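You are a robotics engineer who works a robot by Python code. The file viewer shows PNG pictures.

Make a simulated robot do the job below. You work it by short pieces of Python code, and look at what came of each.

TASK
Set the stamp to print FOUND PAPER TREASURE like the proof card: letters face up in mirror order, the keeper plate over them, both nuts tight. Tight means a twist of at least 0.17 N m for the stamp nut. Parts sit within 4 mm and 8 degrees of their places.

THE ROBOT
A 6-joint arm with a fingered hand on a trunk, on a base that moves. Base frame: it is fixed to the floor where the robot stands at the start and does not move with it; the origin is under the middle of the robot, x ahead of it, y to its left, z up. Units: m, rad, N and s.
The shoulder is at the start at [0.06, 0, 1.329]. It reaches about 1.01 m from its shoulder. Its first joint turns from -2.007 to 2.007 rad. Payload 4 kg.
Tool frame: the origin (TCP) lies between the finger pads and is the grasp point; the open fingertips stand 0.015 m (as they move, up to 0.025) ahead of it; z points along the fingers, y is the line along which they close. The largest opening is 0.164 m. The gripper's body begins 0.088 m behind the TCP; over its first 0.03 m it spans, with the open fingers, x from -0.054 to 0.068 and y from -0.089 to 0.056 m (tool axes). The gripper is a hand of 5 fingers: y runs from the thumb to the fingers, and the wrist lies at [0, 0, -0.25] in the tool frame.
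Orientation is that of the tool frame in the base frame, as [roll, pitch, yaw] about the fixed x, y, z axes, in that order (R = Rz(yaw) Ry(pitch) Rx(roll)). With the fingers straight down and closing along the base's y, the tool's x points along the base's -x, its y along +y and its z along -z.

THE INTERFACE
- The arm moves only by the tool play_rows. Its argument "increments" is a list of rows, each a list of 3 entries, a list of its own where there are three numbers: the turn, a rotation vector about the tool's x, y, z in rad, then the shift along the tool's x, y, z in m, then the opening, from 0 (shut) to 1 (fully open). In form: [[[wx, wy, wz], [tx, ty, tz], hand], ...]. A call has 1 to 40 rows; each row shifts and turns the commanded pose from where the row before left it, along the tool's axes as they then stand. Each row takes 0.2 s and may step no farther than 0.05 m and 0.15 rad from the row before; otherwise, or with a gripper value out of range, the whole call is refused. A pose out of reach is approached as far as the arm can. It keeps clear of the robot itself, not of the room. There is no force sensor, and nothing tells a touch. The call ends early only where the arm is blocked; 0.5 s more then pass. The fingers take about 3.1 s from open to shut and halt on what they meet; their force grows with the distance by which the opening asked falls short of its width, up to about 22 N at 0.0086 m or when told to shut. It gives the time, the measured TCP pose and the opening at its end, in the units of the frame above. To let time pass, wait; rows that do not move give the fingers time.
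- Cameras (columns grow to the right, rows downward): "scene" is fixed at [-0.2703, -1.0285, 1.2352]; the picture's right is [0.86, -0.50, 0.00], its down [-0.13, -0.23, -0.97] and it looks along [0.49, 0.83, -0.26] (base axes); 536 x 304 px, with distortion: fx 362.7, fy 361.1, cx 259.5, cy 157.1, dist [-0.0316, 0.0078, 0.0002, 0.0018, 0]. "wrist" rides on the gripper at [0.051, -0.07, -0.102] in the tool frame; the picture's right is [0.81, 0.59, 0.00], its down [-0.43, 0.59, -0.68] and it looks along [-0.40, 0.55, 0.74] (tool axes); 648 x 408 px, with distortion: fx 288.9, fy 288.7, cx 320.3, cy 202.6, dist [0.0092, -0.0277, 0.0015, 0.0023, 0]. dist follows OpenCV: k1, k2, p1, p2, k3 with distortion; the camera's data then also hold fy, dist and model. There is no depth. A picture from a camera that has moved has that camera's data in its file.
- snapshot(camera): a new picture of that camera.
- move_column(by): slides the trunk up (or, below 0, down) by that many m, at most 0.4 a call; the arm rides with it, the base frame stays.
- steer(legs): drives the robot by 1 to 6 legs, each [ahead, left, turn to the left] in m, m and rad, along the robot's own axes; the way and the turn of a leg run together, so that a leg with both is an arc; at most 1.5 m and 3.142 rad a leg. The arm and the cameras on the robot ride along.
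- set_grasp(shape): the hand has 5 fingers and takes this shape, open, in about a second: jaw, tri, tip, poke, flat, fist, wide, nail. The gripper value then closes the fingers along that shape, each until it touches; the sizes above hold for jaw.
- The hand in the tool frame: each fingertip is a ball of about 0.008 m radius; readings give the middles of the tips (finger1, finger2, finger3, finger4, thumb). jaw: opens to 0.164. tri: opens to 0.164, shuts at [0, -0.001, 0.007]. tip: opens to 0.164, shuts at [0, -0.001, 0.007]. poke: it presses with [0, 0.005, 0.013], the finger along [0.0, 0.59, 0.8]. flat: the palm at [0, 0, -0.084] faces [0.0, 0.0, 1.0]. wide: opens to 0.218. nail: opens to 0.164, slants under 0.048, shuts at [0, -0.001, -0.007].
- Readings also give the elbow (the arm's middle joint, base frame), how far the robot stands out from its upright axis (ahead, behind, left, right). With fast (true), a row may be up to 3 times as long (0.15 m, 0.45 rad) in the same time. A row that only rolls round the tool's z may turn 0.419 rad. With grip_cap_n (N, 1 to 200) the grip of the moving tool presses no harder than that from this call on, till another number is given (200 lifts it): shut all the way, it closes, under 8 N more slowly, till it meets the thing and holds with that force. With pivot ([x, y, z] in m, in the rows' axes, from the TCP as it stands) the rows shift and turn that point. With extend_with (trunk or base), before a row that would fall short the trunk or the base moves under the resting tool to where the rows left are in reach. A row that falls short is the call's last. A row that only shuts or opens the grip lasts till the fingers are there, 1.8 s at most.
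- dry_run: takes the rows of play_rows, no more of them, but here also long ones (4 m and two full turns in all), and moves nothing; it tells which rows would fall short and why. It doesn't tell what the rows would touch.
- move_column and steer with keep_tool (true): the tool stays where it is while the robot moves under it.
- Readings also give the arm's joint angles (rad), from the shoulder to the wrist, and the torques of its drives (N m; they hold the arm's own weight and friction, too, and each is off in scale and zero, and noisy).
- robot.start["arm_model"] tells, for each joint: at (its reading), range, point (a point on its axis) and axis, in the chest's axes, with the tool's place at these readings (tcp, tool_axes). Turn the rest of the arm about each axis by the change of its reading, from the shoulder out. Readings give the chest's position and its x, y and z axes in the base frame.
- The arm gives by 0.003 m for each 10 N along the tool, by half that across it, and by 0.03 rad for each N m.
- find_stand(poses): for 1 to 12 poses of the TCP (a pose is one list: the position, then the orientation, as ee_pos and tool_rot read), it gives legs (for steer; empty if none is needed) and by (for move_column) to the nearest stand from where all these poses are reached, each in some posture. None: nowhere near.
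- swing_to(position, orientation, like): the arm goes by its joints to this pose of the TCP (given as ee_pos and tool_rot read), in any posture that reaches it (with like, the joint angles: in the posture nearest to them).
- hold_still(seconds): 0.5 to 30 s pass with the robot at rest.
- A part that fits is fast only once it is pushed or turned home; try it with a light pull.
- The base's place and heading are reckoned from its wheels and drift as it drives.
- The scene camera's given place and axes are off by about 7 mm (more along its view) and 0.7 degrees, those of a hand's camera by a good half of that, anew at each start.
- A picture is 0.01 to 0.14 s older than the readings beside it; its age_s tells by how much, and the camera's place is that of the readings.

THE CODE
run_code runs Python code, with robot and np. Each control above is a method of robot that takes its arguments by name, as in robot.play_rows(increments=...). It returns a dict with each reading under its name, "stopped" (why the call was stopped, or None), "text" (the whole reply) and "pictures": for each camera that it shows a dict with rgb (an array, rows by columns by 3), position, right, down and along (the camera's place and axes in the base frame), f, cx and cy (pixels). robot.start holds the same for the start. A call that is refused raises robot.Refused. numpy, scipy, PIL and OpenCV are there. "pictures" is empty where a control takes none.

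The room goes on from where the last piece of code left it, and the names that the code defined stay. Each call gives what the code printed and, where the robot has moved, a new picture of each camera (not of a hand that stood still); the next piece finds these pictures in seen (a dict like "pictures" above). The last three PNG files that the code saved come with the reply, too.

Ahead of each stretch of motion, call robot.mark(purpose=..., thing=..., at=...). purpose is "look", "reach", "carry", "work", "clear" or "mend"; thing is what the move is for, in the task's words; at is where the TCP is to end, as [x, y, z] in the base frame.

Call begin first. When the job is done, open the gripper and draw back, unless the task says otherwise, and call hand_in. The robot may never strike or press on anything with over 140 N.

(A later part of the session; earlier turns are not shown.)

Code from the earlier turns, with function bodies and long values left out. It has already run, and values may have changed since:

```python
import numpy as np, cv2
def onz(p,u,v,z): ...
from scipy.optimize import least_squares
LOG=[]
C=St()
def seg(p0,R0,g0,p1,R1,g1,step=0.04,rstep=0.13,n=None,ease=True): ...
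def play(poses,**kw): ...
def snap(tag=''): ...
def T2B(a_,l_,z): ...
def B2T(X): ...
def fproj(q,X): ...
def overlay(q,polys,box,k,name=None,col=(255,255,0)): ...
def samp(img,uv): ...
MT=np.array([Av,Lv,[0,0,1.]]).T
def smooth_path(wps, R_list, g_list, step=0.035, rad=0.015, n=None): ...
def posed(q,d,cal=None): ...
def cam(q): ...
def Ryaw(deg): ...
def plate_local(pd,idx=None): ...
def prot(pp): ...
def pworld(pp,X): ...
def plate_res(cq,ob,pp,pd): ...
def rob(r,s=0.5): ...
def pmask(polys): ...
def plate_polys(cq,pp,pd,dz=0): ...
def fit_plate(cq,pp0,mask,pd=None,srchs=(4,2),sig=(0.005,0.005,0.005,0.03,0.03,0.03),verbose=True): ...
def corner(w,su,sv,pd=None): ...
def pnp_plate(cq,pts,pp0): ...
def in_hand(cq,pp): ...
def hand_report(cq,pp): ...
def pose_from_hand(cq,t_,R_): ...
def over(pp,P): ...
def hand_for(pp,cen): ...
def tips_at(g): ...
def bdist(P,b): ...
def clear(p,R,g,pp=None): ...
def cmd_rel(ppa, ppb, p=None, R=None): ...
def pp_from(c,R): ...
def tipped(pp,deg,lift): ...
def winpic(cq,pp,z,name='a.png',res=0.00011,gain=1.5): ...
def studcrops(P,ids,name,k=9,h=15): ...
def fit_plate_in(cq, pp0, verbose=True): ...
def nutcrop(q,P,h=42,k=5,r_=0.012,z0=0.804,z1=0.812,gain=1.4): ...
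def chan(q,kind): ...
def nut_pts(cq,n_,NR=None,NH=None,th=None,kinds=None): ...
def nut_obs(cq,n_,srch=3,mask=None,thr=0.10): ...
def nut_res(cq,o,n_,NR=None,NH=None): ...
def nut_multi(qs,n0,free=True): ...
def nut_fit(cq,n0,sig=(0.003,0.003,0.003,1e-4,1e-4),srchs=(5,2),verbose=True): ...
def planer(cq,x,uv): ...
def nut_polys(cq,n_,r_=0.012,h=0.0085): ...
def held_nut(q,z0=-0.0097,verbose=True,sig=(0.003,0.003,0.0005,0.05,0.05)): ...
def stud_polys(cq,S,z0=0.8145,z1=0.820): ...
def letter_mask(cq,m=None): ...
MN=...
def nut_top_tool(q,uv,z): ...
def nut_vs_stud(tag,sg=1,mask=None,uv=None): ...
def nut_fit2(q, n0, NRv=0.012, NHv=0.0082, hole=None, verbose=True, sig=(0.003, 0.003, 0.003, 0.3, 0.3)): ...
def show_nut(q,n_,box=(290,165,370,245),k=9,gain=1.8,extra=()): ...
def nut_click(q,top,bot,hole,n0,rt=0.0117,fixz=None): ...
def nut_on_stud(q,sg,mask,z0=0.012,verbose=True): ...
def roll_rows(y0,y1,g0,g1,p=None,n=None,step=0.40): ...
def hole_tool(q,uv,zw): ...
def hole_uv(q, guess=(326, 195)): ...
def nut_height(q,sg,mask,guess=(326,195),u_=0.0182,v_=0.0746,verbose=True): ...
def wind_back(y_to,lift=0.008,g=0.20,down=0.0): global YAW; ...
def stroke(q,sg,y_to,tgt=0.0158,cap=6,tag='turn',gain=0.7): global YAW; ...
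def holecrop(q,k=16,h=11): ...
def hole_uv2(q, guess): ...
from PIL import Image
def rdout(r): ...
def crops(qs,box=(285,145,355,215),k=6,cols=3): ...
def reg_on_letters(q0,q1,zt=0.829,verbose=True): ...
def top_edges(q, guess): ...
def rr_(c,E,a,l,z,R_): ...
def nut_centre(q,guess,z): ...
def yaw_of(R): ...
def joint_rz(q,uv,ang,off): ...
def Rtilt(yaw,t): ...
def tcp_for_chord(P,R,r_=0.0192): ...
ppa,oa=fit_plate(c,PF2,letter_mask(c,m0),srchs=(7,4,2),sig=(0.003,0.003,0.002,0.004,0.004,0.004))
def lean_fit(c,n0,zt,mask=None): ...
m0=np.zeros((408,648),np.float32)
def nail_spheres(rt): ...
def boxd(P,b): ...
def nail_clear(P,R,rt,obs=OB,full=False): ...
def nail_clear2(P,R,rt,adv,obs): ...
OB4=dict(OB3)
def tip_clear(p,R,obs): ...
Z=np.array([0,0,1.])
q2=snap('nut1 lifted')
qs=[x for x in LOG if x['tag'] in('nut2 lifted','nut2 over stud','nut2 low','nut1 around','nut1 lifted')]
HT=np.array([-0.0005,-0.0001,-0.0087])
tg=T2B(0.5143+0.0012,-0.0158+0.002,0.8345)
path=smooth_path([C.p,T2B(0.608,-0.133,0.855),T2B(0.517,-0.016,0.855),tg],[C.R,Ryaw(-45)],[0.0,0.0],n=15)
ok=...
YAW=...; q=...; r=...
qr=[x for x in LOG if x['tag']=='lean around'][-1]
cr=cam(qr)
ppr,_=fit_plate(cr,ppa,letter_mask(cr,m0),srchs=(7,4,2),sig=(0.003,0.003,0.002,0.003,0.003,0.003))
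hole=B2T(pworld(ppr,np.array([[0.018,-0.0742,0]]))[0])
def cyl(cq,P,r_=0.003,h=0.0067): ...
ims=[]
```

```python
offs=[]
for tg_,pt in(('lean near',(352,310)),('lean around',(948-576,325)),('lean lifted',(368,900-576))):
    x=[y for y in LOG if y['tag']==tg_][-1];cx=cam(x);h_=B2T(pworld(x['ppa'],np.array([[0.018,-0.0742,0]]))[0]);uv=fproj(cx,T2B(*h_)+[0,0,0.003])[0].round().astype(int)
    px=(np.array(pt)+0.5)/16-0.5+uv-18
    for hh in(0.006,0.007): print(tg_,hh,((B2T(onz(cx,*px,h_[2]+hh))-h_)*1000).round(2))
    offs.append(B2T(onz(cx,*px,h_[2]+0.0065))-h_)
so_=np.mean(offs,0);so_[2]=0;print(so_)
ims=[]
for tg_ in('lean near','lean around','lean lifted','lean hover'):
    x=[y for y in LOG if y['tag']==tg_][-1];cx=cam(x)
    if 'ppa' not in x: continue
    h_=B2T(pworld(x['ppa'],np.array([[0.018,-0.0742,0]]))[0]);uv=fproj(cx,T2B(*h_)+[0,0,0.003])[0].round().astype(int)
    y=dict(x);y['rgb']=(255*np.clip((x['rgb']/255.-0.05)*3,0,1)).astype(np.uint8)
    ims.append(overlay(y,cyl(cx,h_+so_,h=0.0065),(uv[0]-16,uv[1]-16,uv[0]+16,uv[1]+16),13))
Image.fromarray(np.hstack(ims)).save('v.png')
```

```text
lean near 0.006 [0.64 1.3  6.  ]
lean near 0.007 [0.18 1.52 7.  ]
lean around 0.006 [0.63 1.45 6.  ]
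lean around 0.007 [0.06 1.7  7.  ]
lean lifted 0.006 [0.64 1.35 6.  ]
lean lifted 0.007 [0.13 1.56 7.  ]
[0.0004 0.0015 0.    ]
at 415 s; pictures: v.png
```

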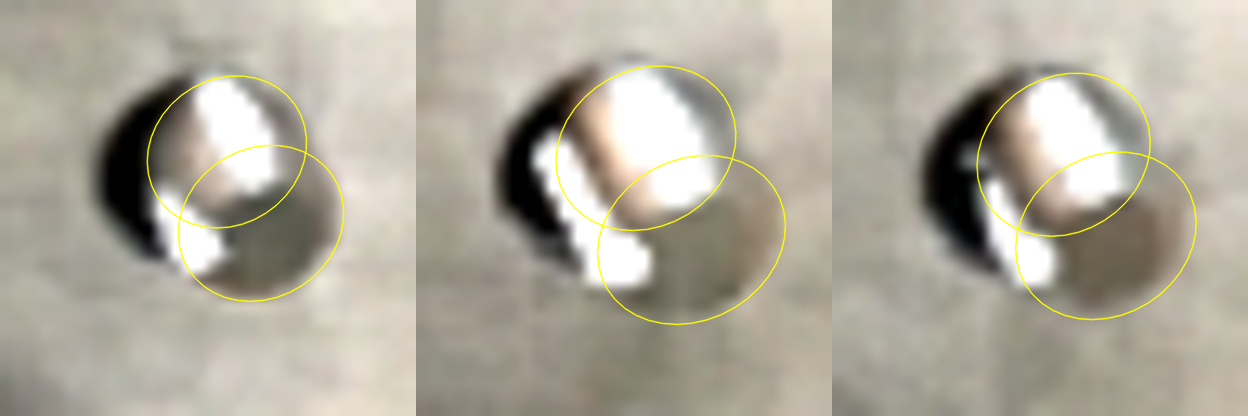

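```python
qr=[y for y in LOG if y['tag']=='lean near'][-1];cr=cam(qr)
STUD=B2T(pworld(qr['ppa'],np.array([[0.018,-0.0742,0]]))[0])+[0.0003,0.00115,0];ZT=qr['ppa'][2]+0.0143;print(STUD,ZT)
def patch(q,c,P,h=0.0065,s=0.0002):
    g_=np.arange(-h,h+1e-9,s);A,L=np.meshgrid(g_,g_,indexing='ij');X=np.c_[A.ravel()+P[0],L.ravel()+P[1],0*A.ravel()+P[2]]@MT.T
    uv=fproj(c,X).astype(np.float32).reshape(*A.shape,2);im=cv2.remap(q['rgb'][...,0].astype(np.float32),uv[...,0],uv[...,1],cv2.INTER_CUBIC)
    return im,uv
LET=[np.array([0.530,l_,ZT]) for l_ in(0.0275,0.043,0.0585)]+[np.array([0.497,l_,ZT]) for l_ in(0.0275,0.043,0.0585)]+[np.array([0.464,l_,ZT]) for l_ in(0.0045,0.02,0.0355,0.051)]
def reg_letters(q,mask,verbose=True,d0=None,LET_=None,ref=None):
    qr_,cr_=(qr,cr) if ref is None else ref
    d=np.zeros(6) if d0 is None else d0.copy()
    for it in range(2):
        c=posed(q,d);X=[];U=[]
        for P in (LET if LET_ is None else LET_):
            t,uv=patch(qr_,cr_,P,0.0055)
            if uv.min()<2 or uv[...,0].max()>645 or uv[...,1].max()>405: continue
            im,uv=patch(q,c,P,0.0095 if it==0 else 0.007)
            if uv.min()<1 or uv[...,0].max()>646 or uv[...,1].max()>406 or samp(mask,uv[10:-10,10:-10].reshape(-1,2)).max()>0.3: continue
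            R_=cv2.matchTemplate(im,t,cv2.TM_CCOEFF_NORMED);i,j=np.unravel_index(R_.argmax(),R_.shape)
            if R_[i,j]<0.8 or min(i,j)==0 or max(i,j)==R_.shape[0]-1: continue
            f=lambda a,b,c_:0.5*(a-c_)/(a-2*b+c_)
            sh=(np.array([i+f(*R_[i-1:i+2,j]),j+f(*R_[i,j-1:j+2])])-(R_.shape[0]-1)/2)*0.0002
            X.append(T2B(*P));U.append(fproj(c,T2B(P[0]+sh[0],P[1]+sh[1],P[2]))[0])
        X=np.array(X);U=np.array(U)
        so=least_squares(lambda x:np.r_[((fproj(posed(q,x),X)-U)/0.2).ravel(),x/np.array([0.002]*3+[0.004]*3)],d,x_scale=1e-3);d=so.x
    if verbose: print('letters',len(X),'d',(d*1000).round(1),'rms px',np.sqrt(((fproj(posed(q,d),X)-U)**2).mean()).round(2))
    return d
for tg_ in('lean around','lean hover'):
    x=[y for y in LOG if y['tag']==tg_][-1];d=reg_letters(x,np.zeros((408,648),np.float32))
def over_stud(q,mask=MN):
    d=reg_letters(q,mask);c=posed(q,d);q['dr']=d
    n0=np.r_[B2T(c['tp']+c['tR']@HT),0,0];n_=nut_fit(c,n0,sig=(0.002,0.002,0.0004,0.04,0.04),srchs=(4,2))
    nt=B2T(c['tp']+c['tR']@HT)
    print('stud-nut mm (model)',((STUD-nt)[:2]*1000).round(2),'(fit)',((STUD-n_[:3])[:2]*1000).round(2),'nut top over plate',round((nt[2]-STUD[2])*1000,1),round((n_[2]-STUD[2])*1000,1),'TCP',B2T(c['tp']).round(4),'cmd',B2T(C.p).round(4))
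    return c,n_,nt
c,n7,nt=over_stud(q)
_=overlay(q,nut_polys(c,n7)+cyl(c,STUD,h=0.0065),(285,155,370,245),12,'v.png')
```

```text
[ 0.5132 -0.0149  0.8148] 0.8288231611894546
letters 1 d [-0.   0.9 -0.2 -0.1  0.   0.2] rms px 0.0
letters 2 d [-0.3  0.9 -0.4 -0.1  0.2  0.5] rms px 0.02
letters 1 d [ 1.2  0.6 -0.4 -0.1 -0.  -0.2] rms px 0.0
nut [ 0.5152 -0.0155  0.8441] tilt [ 0.9 -0.3] top in tool [-1.   0.  -8.1] n 32 med 0.2
stud-nut mm (model) [-2.26  0.09] (fit) [-1.98  0.56] nut top over plate 29.9 29.3 TCP [ 0.5158 -0.0147  0.836 ] cmd [ 0.5155 -0.0138  0.8345]
at 415 s; pictures: v.png
```

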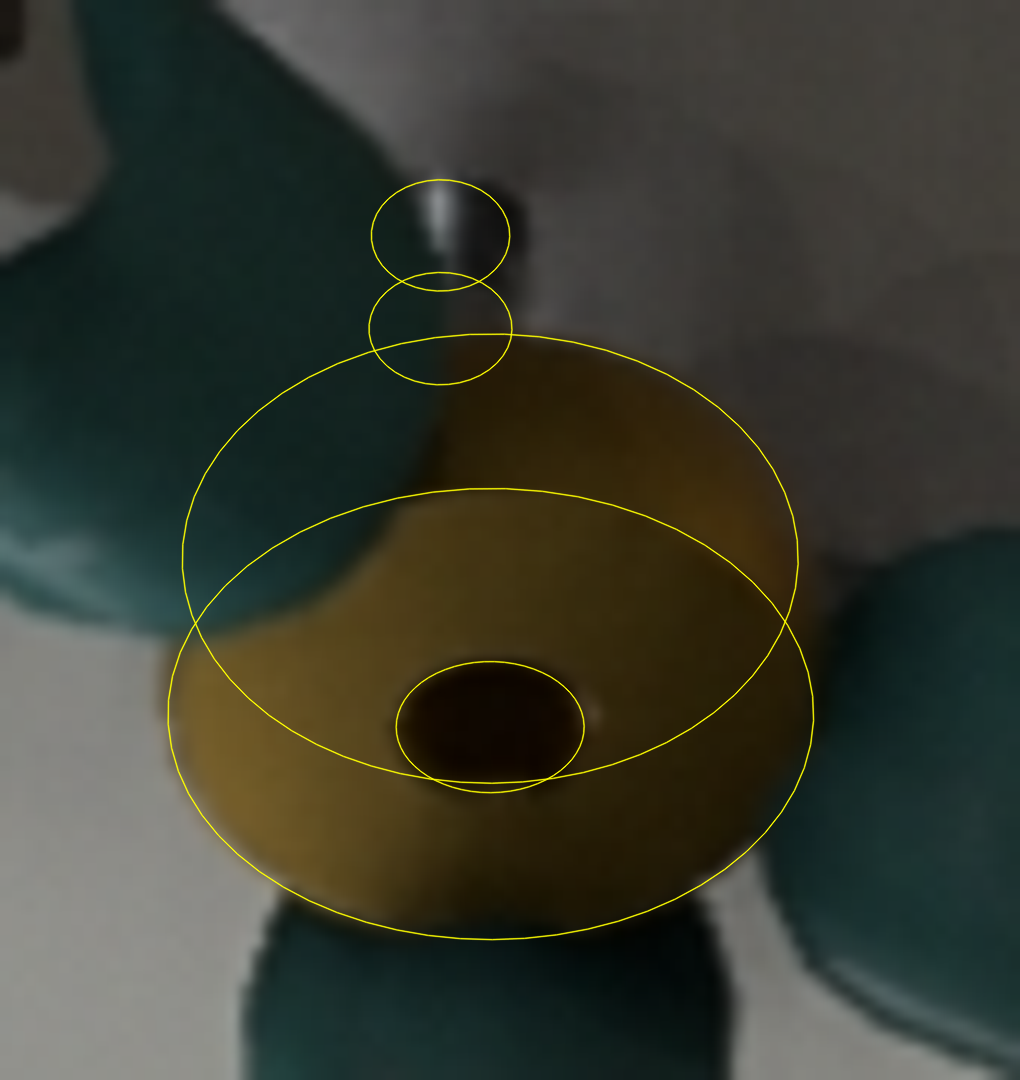

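```python
REF=(q,c);STUD=np.array([0.5138,-0.0149,0.8148]);HT=np.array([-0.0007,0.0,-0.0084])
LET2=[np.array([0.530,l_,ZT]) for l_ in(0.028,0.0435,0.059)]+[np.array([0.497,l_,ZT]) for l_ in(0.028,0.0435,0.059)]+[np.array([0.464,l_,ZT]) for l_ in(0.0205,0.036,0.0515)]
def over_stud(q,mask=MN,sig=(0.002,0.002,0.0004,0.04,0.04)):
    d=reg_letters(q,mask,LET_=LET2,ref=REF);c=posed(q,d);q['dr']=d
    n0=np.r_[B2T(c['tp']+c['tR']@HT),0,0];n_=nut_fit(c,n0,sig=sig,srchs=(4,2))
    nt=B2T(c['tp']+c['tR']@HT)
    print('stud-nut mm (model)',((STUD-nt)[:2]*1000).round(2),'(fit)',((STUD-n_[:3])[:2]*1000).round(2),'nut top over plate',round((nt[2]-STUD[2])*1000,1),round((n_[2]-STUD[2])*1000,1),'TCP',B2T(c['tp']).round(4),'cmd',B2T(C.p).round(4))
    return c,n_,nt
tg=C.p+T2B(-0.0015,0.0003,-0.012)
robot.mark(purpose='carry',thing='stamp nut',at=[float(x) for x in tg-0.005*Z])
r=play(seg(C.p,C.R,0,tg,C.R,0,n=3));rdout(r);q=snap('nut1 low');c,n7,nt=over_stud(q)
```

```text
416.4 None rot [5.6 3.5 6.3] pos [-0.7 -0.3  1.4] z 0.8239 
   ang [ 107.5   35.9  -38.5 -107.7  179.1] r [105.1  18.4  18.8 106.1  19.2] tz [-1.3 -8.2 -7.8 -2.3 -7.4] 
   tq [0.37, -15.23, 1.77, -4.81, 0.12, -0.18, 0.14] q7 0.744
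letters 2 d [ 0.3  0.1 -0.3 -0.   0.3  0.9] rms px 0.02
nut [ 0.5133 -0.0141  0.8317] tilt [ 0.2 -0.1] top in tool [-0.9  0.1 -8.1] n 28 med 0.11
stud-nut mm (model) [ 0.41 -1.03] (fit) [ 0.51 -0.84] nut top over plate 17.2 16.9 TCP [ 0.5138 -0.0134  0.8236] cmd [ 0.514  -0.0135  0.8225]
at 416 s; pictures: scene, wrist
```

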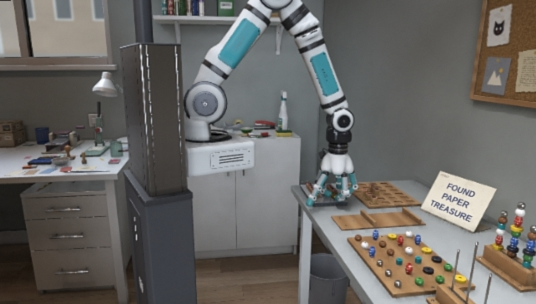

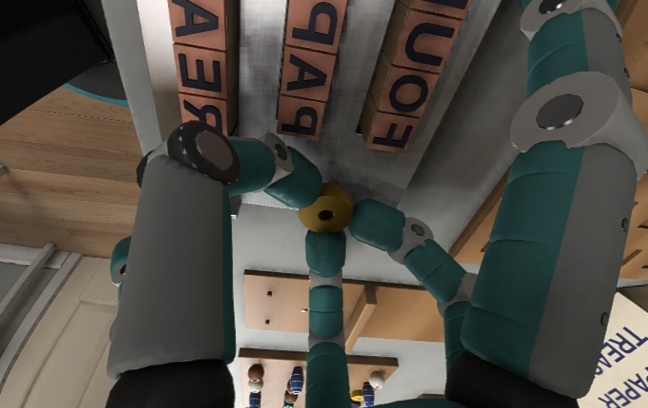

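```python
MN2=np.zeros((408,648),np.float32)
cv2.fillPoly(MN2,[np.array([[130,150],[175,120],[225,122],[240,137],[275,131],[322,165],[355,190],[440,215],[505,150],[520,0],[648,0],[648,408],[100,408]])],1)
ims=[]
for P in LET2:
    t,uv=patch(REF[0],REF[1],P,0.0095);im,uv2=patch(q,cam(q),P,0.0095);print(P.round(3),uv.mean((0,1)).round(0),uv2.mean((0,1)).round(0),uv2.min().round(0),samp(MN,uv2.reshape(-1,2)).max().round(2));ims.append(np.vstack([t,im]))
Image.fromarray(np.clip(np.hstack(ims)*1.6,0,255).astype(np.uint8)).save('v.png')
c,n7,nt=over_stud(q,MN2)
```

```text
[0.53  0.028 0.829] [382. 114.] [392. 133.] 104.0 1.0
[0.53  0.044 0.829] [396.  74.] [408.  91.] 56.0 1.0
[0.53  0.059 0.829] [412.  25.] [427.  39.] -5.0 1.0
[0.497 0.028 0.829] [298. 101.] [302. 119.] 88.0 1.0
[0.497 0.044 0.829] [303.  57.] [308.  74.] 36.0 0.0
[0.497 0.059 0.829] [310.   4.] [316.  17.] -30.0 0.0
[0.464 0.02  0.829] [211. 106.] [208. 124.] 94.0 1.0
[0.464 0.036 0.829] [207.  64.] [203.  80.] 44.0 0.0
[0.464 0.052 0.829] [203.  13.] [198.  26.] -18.0 0.0
letters 6 d [ 0.3  0.2 -0.  -1.4 -1.1  0.1] rms px 0.1
nut [ 0.5133 -0.014   0.832 ] tilt [ 0.1 -0.2] top in tool [-0.9  0.1 -8.1] n 28 med 0.1
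stud-nut mm (model) [ 0.42 -1.07] (fit) [ 0.52 -0.88] nut top over plate 17.5 17.2 TCP [ 0.5138 -0.0133  0.8239] cmd [ 0.514  -0.0135  0.8225]
at 416 s; pictures: v.png
```

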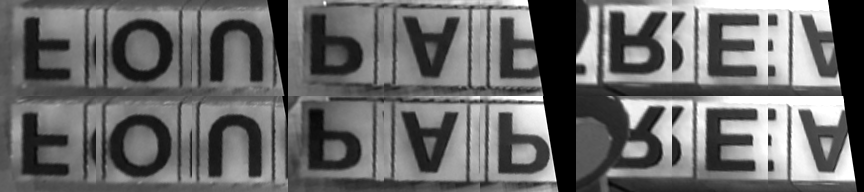

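```python
p0=C.p.copy();p1=p0+T2B(0.0005,-0.00095,-0.0005);tg=p1-0.0048*Z
robot.mark(purpose='carry',thing='stamp nut',at=[float(x) for x in tg])
r=play([(p1,C.R,0),(p1-0.0015*Z,C.R,0),(p1-0.0033*Z,C.R,0),(tg,C.R,0)]);rdout(r);q=snap('nut1 on')
c,n7,nt=over_stud(q,MN2,sig=(0.002,0.002,0.002,0.1,0.1))
crops([LOG[-2],q],box=(285,170,375,260),k=6,cols=2)
```

```text
417.6 None rot [5.6 3.5 6.3] pos [-1.5 -1.3  1.3] z 0.8185 
   ang [ 108.1   35.9  -36.  -107.7  179.1] r [106.1  18.4  16.7 106.1  19.2] tz [-0.6 -8.2 -8.4 -2.3 -7.4] 
   tq [0.35, -14.64, 1.73, -4.03, 0.0, -0.04, 0.14] q7 0.74
letters 6 d [ 0.6  0.9  1.  -1.4 -1.7 -1.1] rms px 0.08
nut [ 0.5139 -0.0144  0.8275] tilt [-2.1 -0.8] top in tool [-0.1 -0.  -8.2] n 28 med 0.04
stud-nut mm (model) [0.29 0.01] (fit) [-0.13 -0.46] nut top over plate 12.9 12.7 TCP [ 0.514  -0.0144  0.8193] cmd [ 0.5145 -0.0145  0.8172]
at 418 s; pictures: scene, wrist, v.png
```

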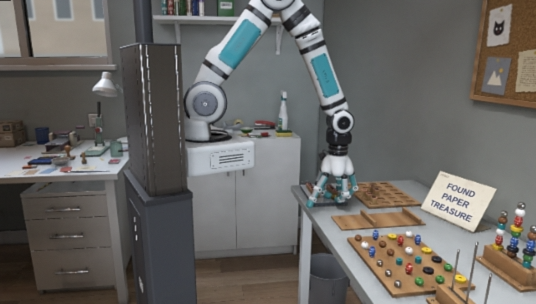

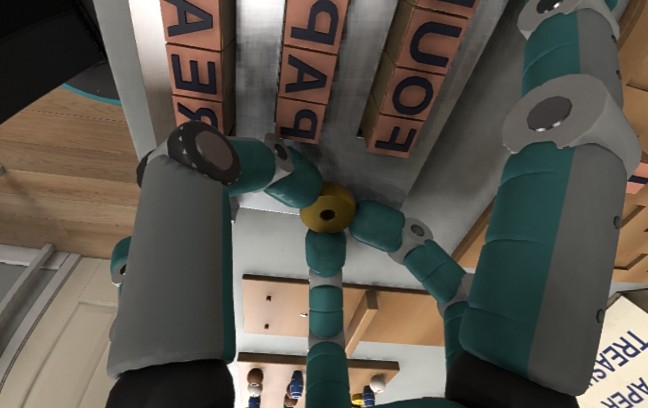

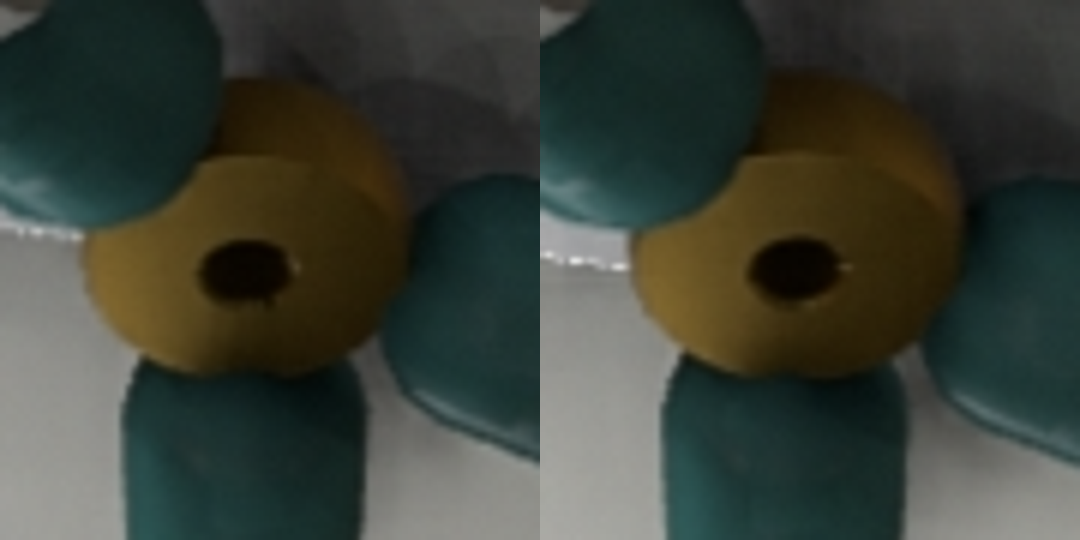

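```python
p0=C.p.copy();top=T2B(0.5148,-0.0138,0.855)
robot.mark(purpose='clear',thing='stamp nut',at=[float(x) for x in top])
r=play([(p0+0.0006*Z,C.R,0.165),(p0+0.001*Z,C.R,0.165),(p0+0.005*Z,C.R,0.17),(p0+0.014*Z,C.R,0.19),(p0+0.026*Z,C.R,0.25),(top-0.003*Z,C.R,0.31),(top,C.R,0.37)],grip_cap_n=200)
r=robot.set_grasp(shape='jaw');C.last=r;C.g=1.0
q=snap('nut1 open');print(r['joint angles'])
Image.fromarray(q['rgb']).resize((1296,816),Image.BICUBIC).save('v.png')
```

```text
[0.407, 0.382, 0.0, 2.26, 0.005, 0.503, 0.745]
at 421 s; pictures: scene, wrist, v.png
```

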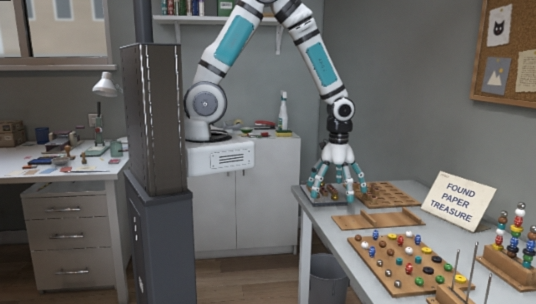

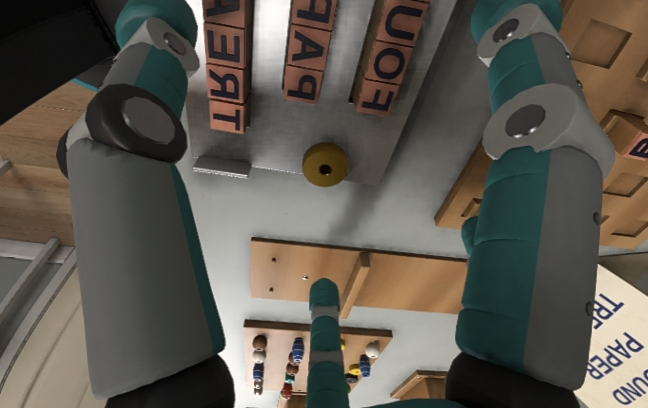

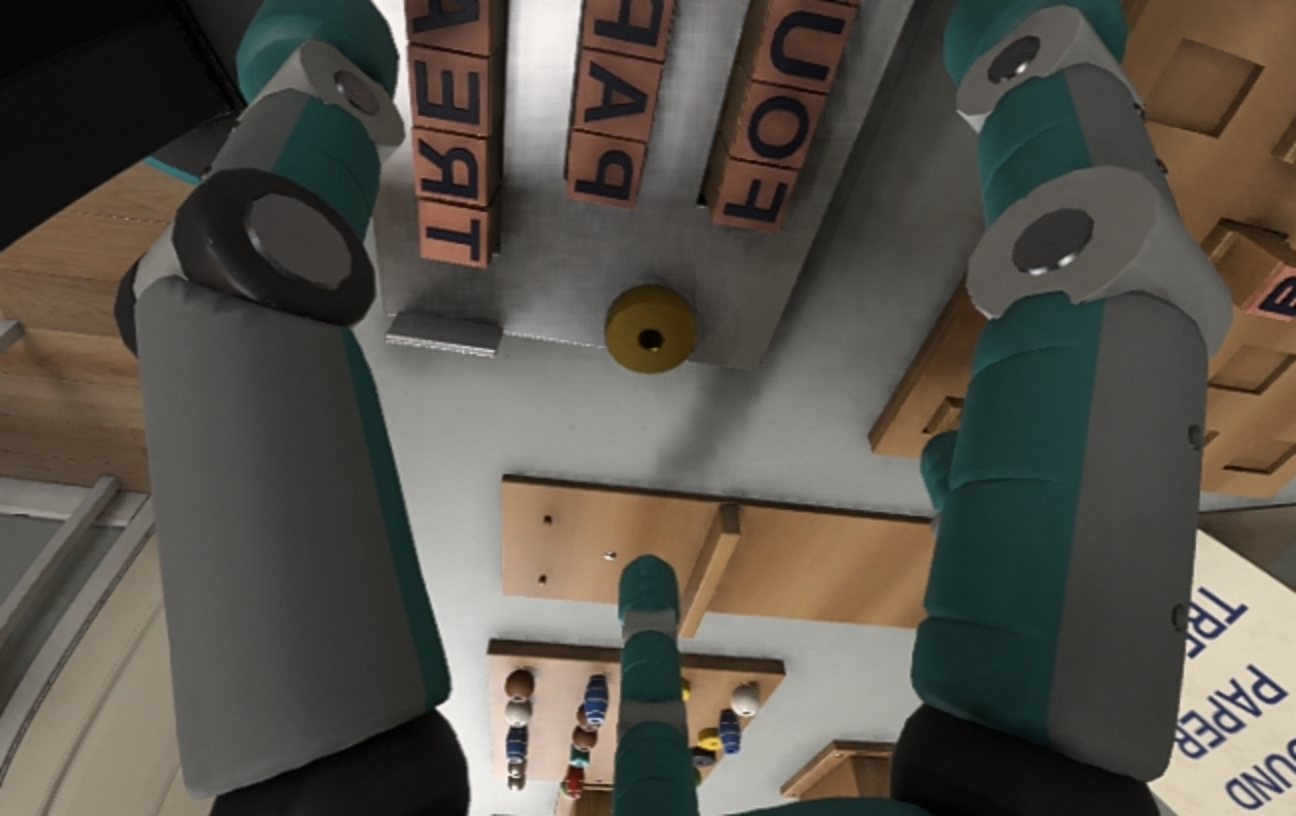

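```python
c=cam(q);d=reg_letters(q,np.zeros((408,648),np.float32),LET_=LET2,ref=REF);c=posed(q,d)
n8=nut_fit(c,np.r_[STUD[:2],STUD[2]+0.0128,0,0],sig=(0.002,0.002,0.0004,1e-4,1e-4));print('TCP',B2T(c['tp']).round(4),'cmd',B2T(C.p).round(4))
p0=C.p.copy();tg=T2B(0.5148,-0.0134,0.8375)
robot.mark(purpose='reach',thing='stamp nut',at=[float(x) for x in tg])
path=roll_rows(YAW,150,1.0,0.33,p=p0,n=10)
path+=[(p0+(tg-p0)*0.15,Ryaw(157),0.265),(p0+(tg-p0)*0.45,Ryaw(162),0.21),(p0+(tg-p0)*0.8,Ryaw(164),0.2),(tg,Ryaw(164),0.2)]
r=play(path);YAW=164;rdout(r);q=snap('turn R above')
Image.fromarray(q['rgb']).resize((1296,816),Image.BICUBIC).save('v.png')
```

```text
letters 6 d [ 0.5  0.8  0.9 -0.4 -1.1  0.9] rms px 0.1
nut [ 0.5143 -0.015   0.8272] tilt [0. 0.] top in tool [-1.7  1.4 28.6] n 66 med 0.11
TCP [ 0.5145 -0.0129  0.8558] cmd [ 0.5148 -0.0138  0.855 ]
424.4 None rot [-1.6  4.5  7.8] pos [-1.5 -1.1 -0.4] z 0.8371 
   ang [ 110.2   36.4  -37.6 -110.5  179.5] r [20.9 21.7 21.3 21.5 23.8] tz [4.8 6.6 5.9 4.7 5.8] 
   tq [0.43, -14.58, 1.77, -5.49, 0.09, -0.03, 0.12] q7 -2.89
at 424 s; pictures: scene, wrist, v.png
```

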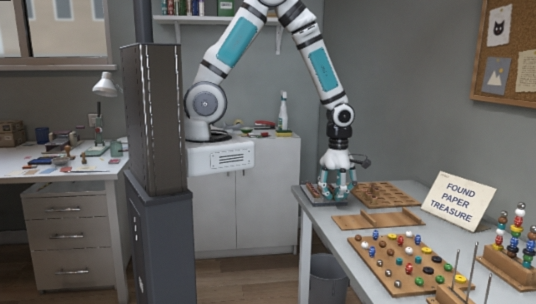

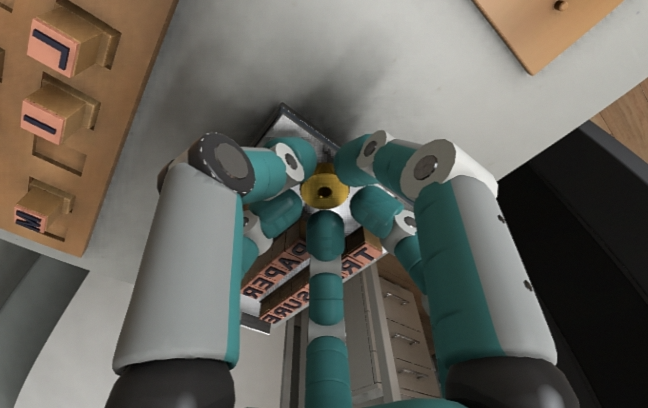

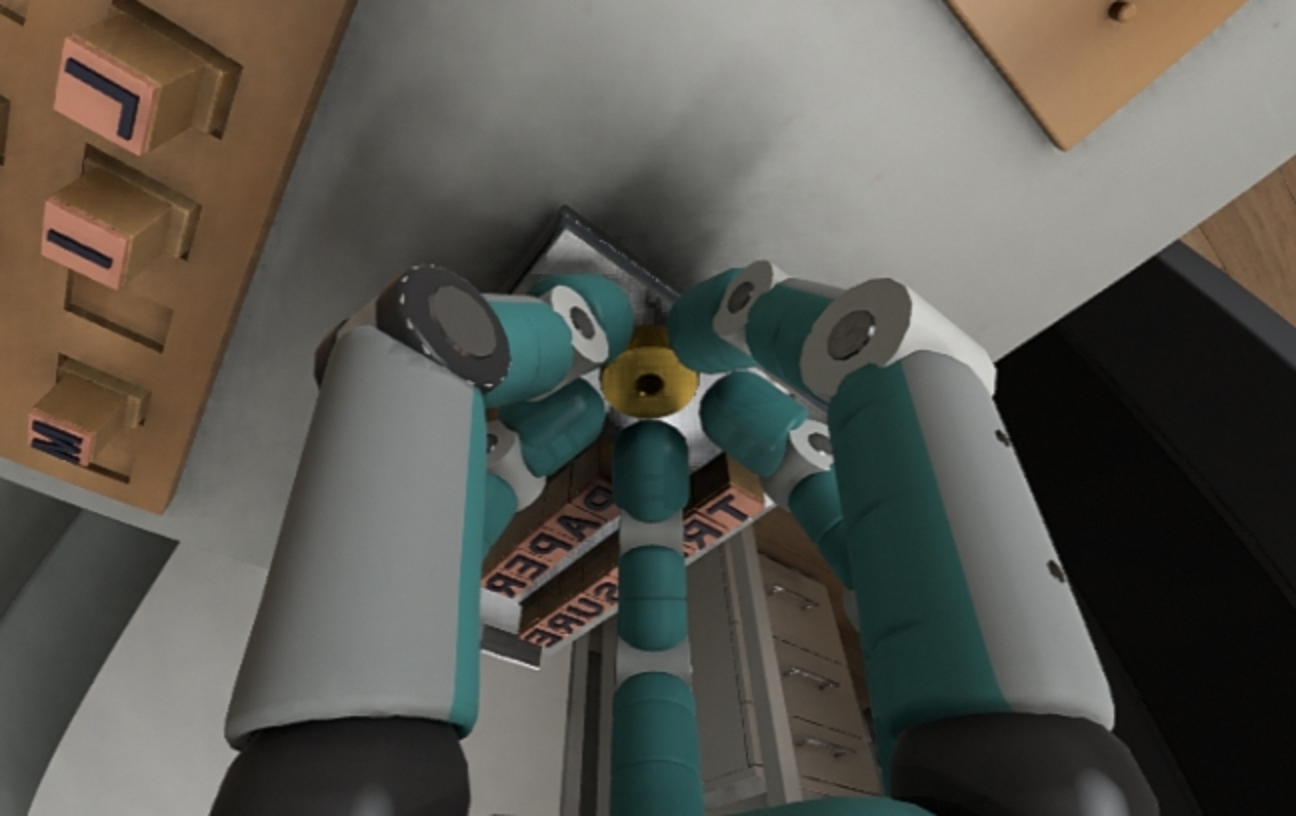

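```python
c=cam(q);ce,tp=nut_centre(q,(324.5,191),B2T(c['tp'])[2]-0.0096)
dxy=np.clip((ce[:2]-tp[:2])*0.5+[0,-0.0005],-0.0012,0.0012);print(dxy)
XY=B2T(C.p)[:2]+dxy
def strokeR(z,y_to,cap=6,tag='turn R'):
    global YAW
    tg=T2B(XY[0],XY[1],z)
    robot.mark(purpose='work',thing='stamp nut',at=[float(x) for x in tg])
    play([(tg+(C.p-tg)*0.35,C.R,0.195),(tg,C.R,0.185)])
    r=play([(tg,C.R,0.0)]+roll_rows(YAW,y_to,0,0,p=tg,step=0.412),grip_cap_n=cap);YAW=y_to
    rdout(r);return r,snap(tag)
r,q=strokeR(0.8315,-167,tag='turn R 1')
```

```text
nut centre [ 0.5132 -0.0123  0.0121] TCP-nut mm [ 0.7 -2.5] TCP z 0.8379 n 86
[-0.0003  0.0008]
429.6 None rot [-4.8  8.4  8.6] pos [ 0.3 -3.4  0.7] z 0.8322 
   ang [ 105.2   48.2  -40.5 -106.4  182.9] r [15.2 17.8 18.9 19.1 18. ] tz [6.  7.8 7.6 7.3 7. ] 
   tq [-1.3, -14.81, 1.92, -4.5, 0.47, 0.36, 0.32] q7 2.896
at 430 s; pictures: scene, wrist
```

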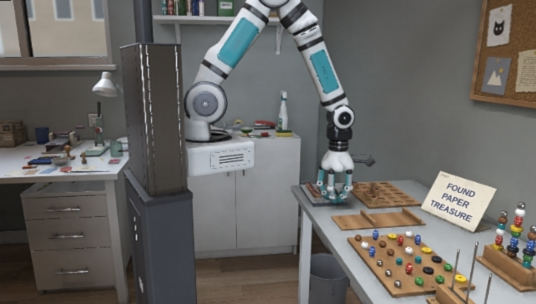

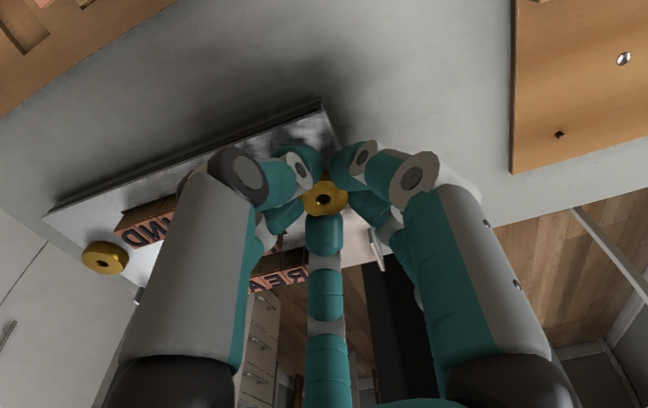

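```python
def backR(tag='turn R back'):
    robot.mark(purpose='work',thing='stamp nut',at=[float(x) for x in C.p+[0,0,0.006]])
    r=wind_back(164,lift=0.006);q=snap(tag);return r,q
r,q=backR();rdout(r)
def nut_px(q,guess=(324.5,190)):
    E=top_edges(q,guess);(u,v),(w,h),an=cv2.fitEllipse(E.astype(np.float32));return u,v
c=cam(q);print(nut_px(q));ce,tp=nut_centre(q,(324.5,189),STUD[2]+0.0119)
crops([x for x in LOG if x['tag'] in('turn R above','turn R back')],box=(285,150,365,225),k=6,cols=2)
```

```text
433.7 None rot [ 1.8  5.7 13.8] pos [-1.1 -1.6  0.8] z 0.8383 
   ang [ 109.2   33.8  -37.9 -106.4  182.4] r [24.4 24.7 25.1 23.7 23.7] tz [7.1 7.  6.9 6.9 6.9] 
   tq [0.01, -15.4, 1.75, -5.01, 0.11, -0.23, 0.22] q7 -2.904
(325.2021179199219, 188.83065795898438)
nut centre [ 0.5129 -0.0124  0.012 ] TCP-nut mm [ 1.3 -2.3] TCP z 0.8384 n 81
at 434 s; pictures: scene, wrist, v.png
```

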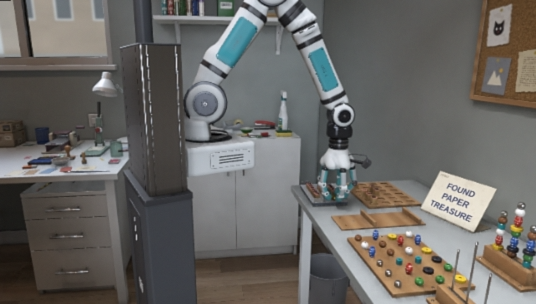

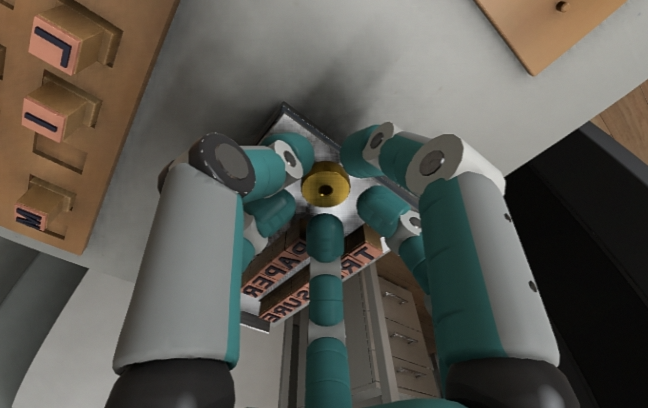

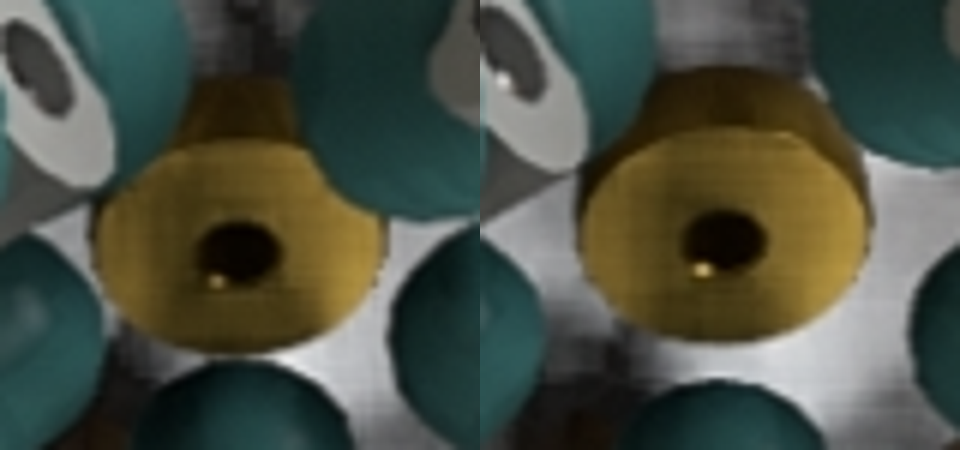

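```python
XY=XY+[-0.0003,0.0003]
r,q=strokeR(0.8322,-167,tag='turn R 2')
r,q=backR();print(nut_px(q),r['ee_pos'][2]);ce,tp=nut_centre(q,(324.5,188),STUD[2]+0.011)
```

```text
438.8 None rot [3.8 5.1 3.6] pos [-0.4 -1.5  0.2] z 0.8324 
   ang [ 107.5   37.8  -34.1 -110.8  180.7] r [17.  18.1 16.8 17.8 17.6] tz [6.1 7.3 7.1 7.4 6.7] 
   tq [-0.89, -14.74, 1.79, -4.72, 0.1, 0.33, 0.13] q7 2.883
(325.9042663574219, 185.21023559570312) 0.8397
nut centre [ 0.5121 -0.0121  0.0121] TCP-nut mm [ 0.7 -0.9] TCP z 0.839 n 74
at 443 s; pictures: scene, wrist
```

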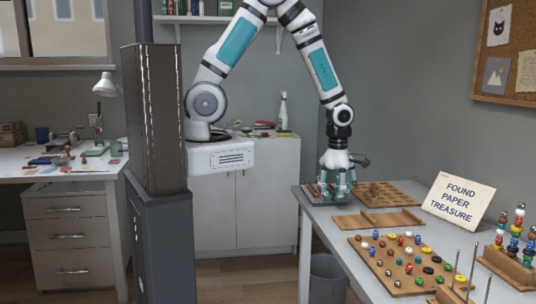

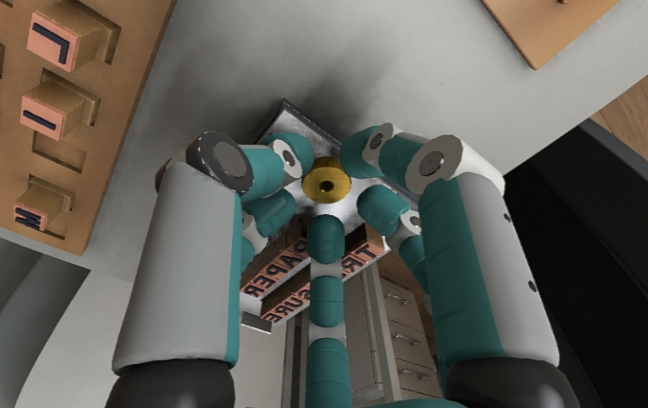

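```python
r,q=strokeR(0.8321,-167,tag='turn R 3')
if r['joint torques'][6]<0.29:
    r,q=backR();print(nut_px(q),r['ee_pos'][2]);ce,tp=nut_centre(q,(325.5,184.5),STUD[2]+0.0101)
```

```text
448.0 None rot [-1.2 -1.4  4.6] pos [ 0.1 -1.2  0.8] z 0.8329 
   ang [ 104.7   33.3  -36.5 -103.9  181.7] r [17.7 18.6 17.7 17.5 16.9] tz [7.2 7.3 6.1 5.9 7.4] 
   tq [-0.9, -14.29, 1.67, -4.8, 0.16, 0.13, 0.14] q7 2.883
(324.8270263671875, 184.61886596679688) 0.837
nut centre [ 0.5138 -0.0133  0.0119] TCP-nut mm [-0.5 -0.5] TCP z 0.8374 n 90
at 452 s; pictures: scene, wrist
```

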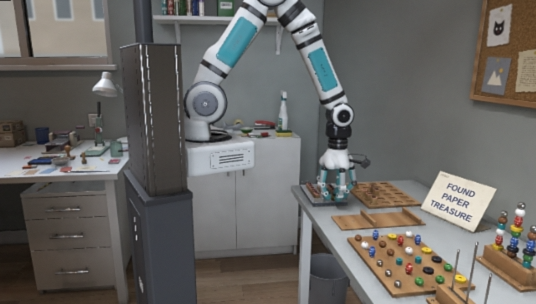

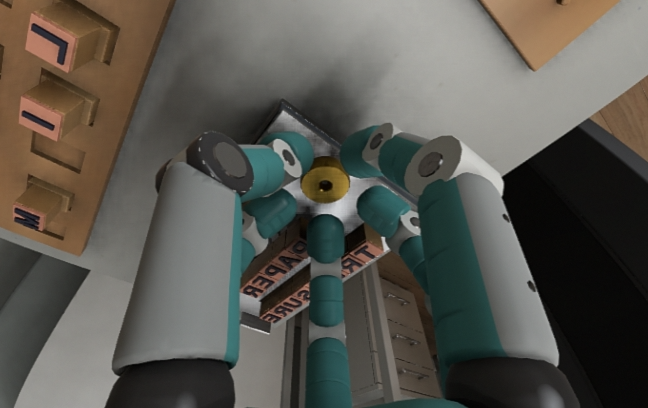

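```python
r,q=strokeR(0.8318,-167,tag='turn R 4')
lag=np.mean(np.degrees(np.arctan2(*np.array(r['fingertips'])[:4,:2].T))-[108,36,-36,-108]);print('lag',lag.round(1))
if r['joint torques'][6]<0.27 and lag<5:
    r,q=backR();print(nut_px(q),r['ee_pos'][2])
    crops([x for x in LOG if x['tag'] in('turn R above','turn R back')],box=(290,150,360,215),k=6,cols=3)
```

```text
456.9 None rot [0.4 2.6 3.6] pos [-0.3 -2.3  0.6] z 0.8324 
   ang [ 110.    36.8  -36.6 -108.1  180.7] r [17.2 17.4 18.8 16.4 17. ] tz [6.7 7.2 6.4 6.3 7. ] 
   tq [1.06, -15.41, 1.85, -4.06, 0.0, 0.26, 0.21] q7 2.885
lag 0.5
(323.8116760253906, 184.64866638183594) 0.8401
at 461 s; pictures: scene, wrist, v.png
```

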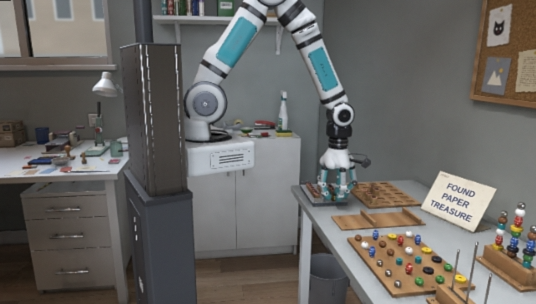

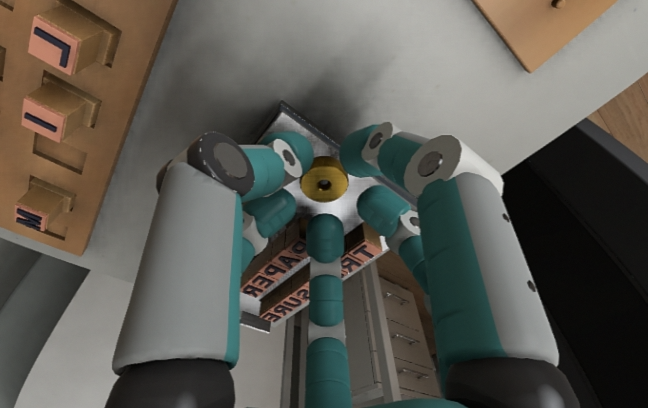

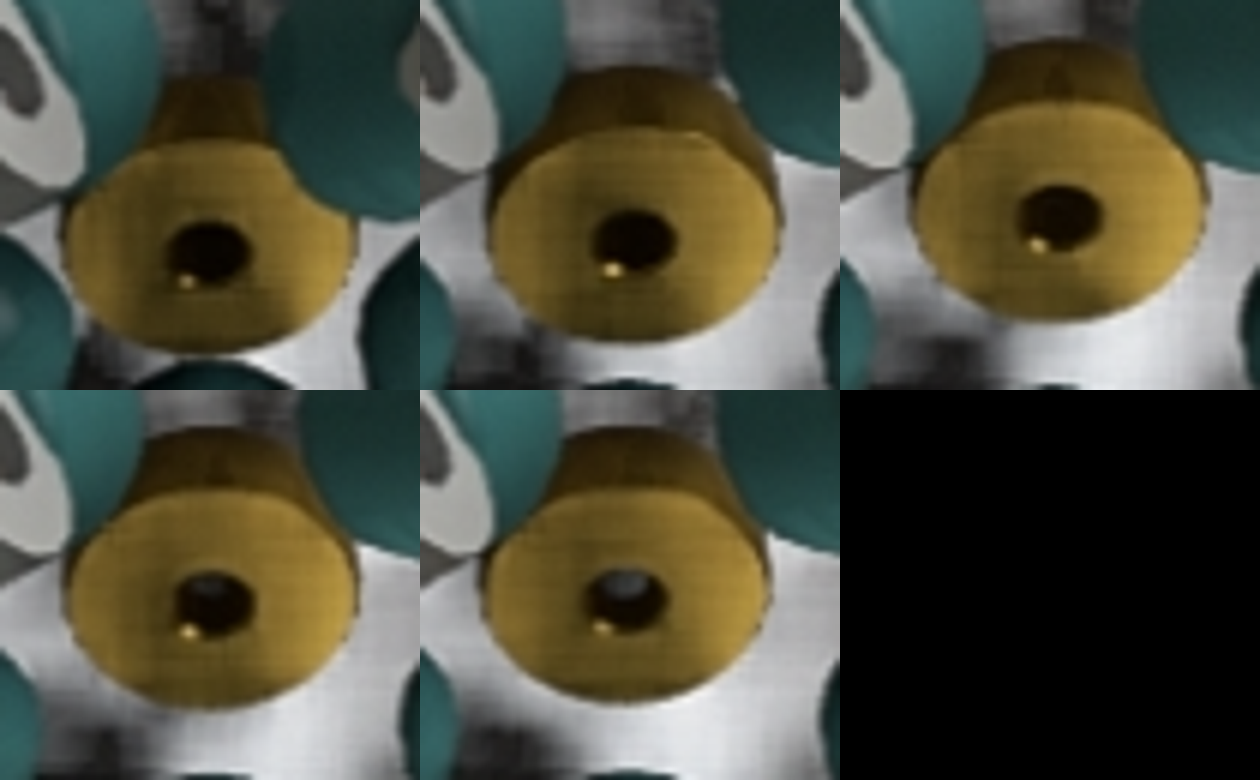

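```python
r,q=strokeR(0.8313,-20,cap=8,tag='turn R 5a')
def lag_of(r): return np.mean(np.degrees(np.arctan2(*np.array(r['fingertips'])[:4,:2].T))-[108,36,-36,-108])
print('lag',lag_of(r).round(1))
if r['joint torques'][6]<0.26 and lag_of(r)<5:
    r=play(roll_rows(YAW,-90,0,0,step=0.412));YAW=-90;rdout(r);print('lag',lag_of(r).round(1));q=snap('turn R 5b')
```

```text
464.4 None rot [-1.4  7.4 -2. ] pos [-0.9 -0.1  2.7] z 0.834 
   ang [ 113.    41.8  -28.3 -104.   180.4] r [14.6 17.6 16.7 17.3 15.8] tz [6.1 5.9 5.8 6.  5.8] 
   tq [0.65, -14.48, 1.81, -4.97, -0.21, -0.41, 0.2] q7 0.335
lag 5.6
at 464 s; pictures: scene, wrist
```

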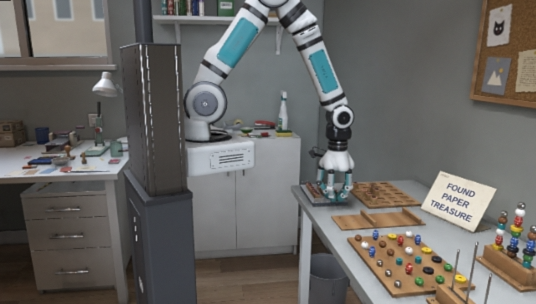

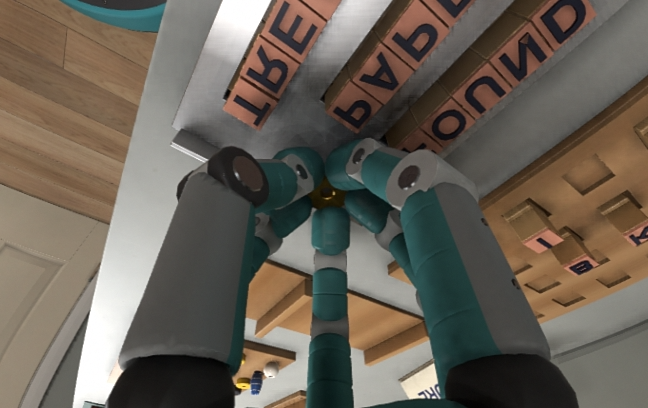

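```python
p0=C.p.copy();l1=p0-0.002*Z
robot.mark(purpose='work',thing='stamp nut',at=[float(x) for x in l1])
r=play([(p0-0.001*Z,Ryaw(-26),0),(l1,Ryaw(-34),0)]+roll_rows(-34,-80,0,0,p=l1,n=3),grip_cap_n=9);YAW=-80
rdout(r);print('lag',lag_of(r).round(1));q=snap('turn R 5b')
```

```text
465.7 None rot [2.2 2.6 5.2] pos [ 0.6 -2.3  7. ] z 0.8363 
   ang [122.1  46.5 -29.2 -97.6 176.5] r [13.9 13.8 14.3 15.  11.6] tz [4.2 4.1 5.2 4.8 4.1] 
   tq [-0.38, -9.46, 1.73, -3.62, 0.19, -0.74, 0.28] q7 1.361
lag 10.4
at 466 s; pictures: scene, wrist
```

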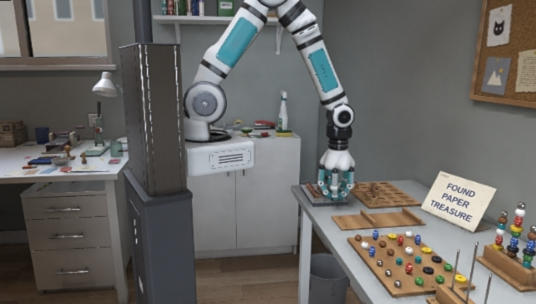

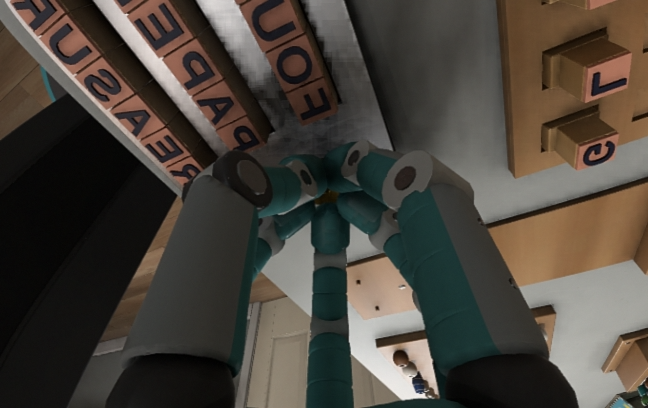

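```python
hi=T2B(XY[0],XY[1],0.8335);lo=T2B(XY[0],XY[1],0.8243)
robot.mark(purpose='work',thing='stamp nut',at=[float(x) for x in lo])
r=play([(hi+0.001*Z,C.R,0.10),(hi+0.001*Z,C.R,0.185),(hi,Ryaw(-88),0.185),(hi-0.001*Z,Ryaw(-96),0.185),(hi-0.003*Z,Ryaw(-104),0.18),(hi-0.0055*Z,Ryaw(-106),0.16),(lo,Ryaw(-106),0.10),(lo,Ryaw(-106),0.0)]+[(lo,Ryaw(-106),0.0)]*4,grip_cap_n=200);YAW=-106
rdout(r)
r=play(roll_rows(YAW,-152,0,0,p=lo,n=2));YAW=-152
rdout(r);print('lag',lag_of(r).round(1));q=snap('turn R tight')
r=robot.hold_still(seconds=0.5);rdout(r);C.last=r
```

```text
469.3 None rot [ 0.8 -3.2 -2. ] pos [ 0.2 -0.8  6.9] z 0.8312 
   ang [ 104.3   45.7  -35.5 -113.4  180. ] r [13.  16.3 16.7 17.1 12.6] tz [2.6 3.7 4.2 4.2 2.2] 
   tq [0.18, -8.17, 1.79, -0.95, 0.2, -0.11, 0.13] q7 1.826
470.2 None rot [-3.7 -3.   6.8] pos [1.  0.7 6.1] z 0.8304 
   ang [126.6  48.3 -32.8 -94.8 179.3] r [15.4 18.6 19.4 17.9 17. ] tz [3.  3.7 4.3 3.6 3.8] 
   tq [0.41, -9.66, 1.74, -1.86, 0.21, -0.01, 0.3] q7 2.628
lag 11.8
470.7 None rot [-8.9 -1.6  5.8] pos [ 0.2 -0.5  4.2] z 0.8285 
   ang [  99.9   46.2  -32.9 -119.2  179.3] r [16.3 17.6 19.2 17.2 17. ] tz [3.6 4.5 5.4 4.5 3.8] 
   tq [-1.24, -10.29, 1.79, -2.45, 0.3, 0.13, 0.22] q7 2.637
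at 471 s; pictures: scene, wrist
```

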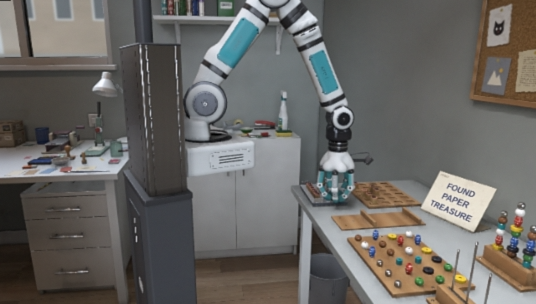

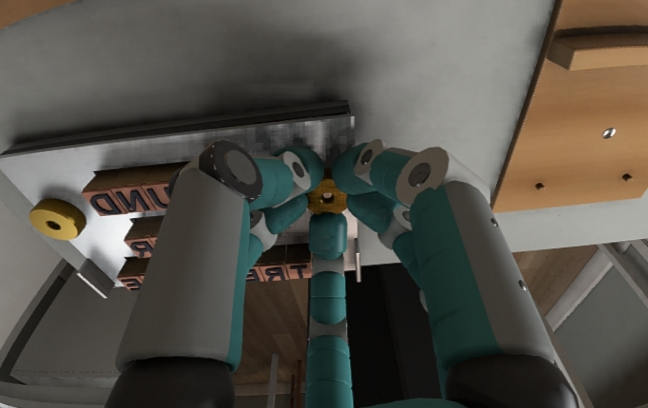

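```python
hi=T2B(XY[0]-0.0003,XY[1],0.8325);lo=T2B(XY[0]-0.0003,XY[1],0.8232)
robot.mark(purpose='work',thing='stamp nut',at=[float(x) for x in lo])
path=[(hi-0.003*Z,C.R,0.17),(hi,C.R,0.19)]+roll_rows(YAW,-108,0.19,0.19,p=hi,n=2)+[(hi-0.003*Z,Ryaw(-103),0.185),(hi-0.006*Z,Ryaw(-102),0.18),(lo+0.001*Z,Ryaw(-102),0.17),(lo,Ryaw(-102),0.16)]
r=play(path,grip_cap_n=200);YAW=-102;rdout(r)
r=play([(lo,C.R,0.0)]*4);rdout(r);q=snap('turn R low')
```

```text
472.8 None rot [-0.3 -3.4  8.2] pos [-0.4 -1.1  6.6] z 0.8298 
   ang [ 107.6   36.7  -35.4 -112.2  179.3] r [16.9 17.7 17.8 17.2 17. ] tz [3.8 4.1 4.  4.  3.8] 
   tq [-0.05, -10.01, 1.67, -2.46, 0.08, -0.25, 0.11] q7 1.747
473.8 None rot [-0.3 -3.4  8.2] pos [-0.2 -0.8  7. ] z 0.8302 
   ang [ 107.3   41.8  -32.9 -110.3  180. ] r [15.8 16.4 16.6 16.1 15.2] tz [2.7 2.4 4.  2.8 4. ] 
   tq [0.32, -9.47, 1.79, -2.19, -0.04, -0.2, 0.21] q7 1.749
at 474 s; pictures: scene, wrist
```

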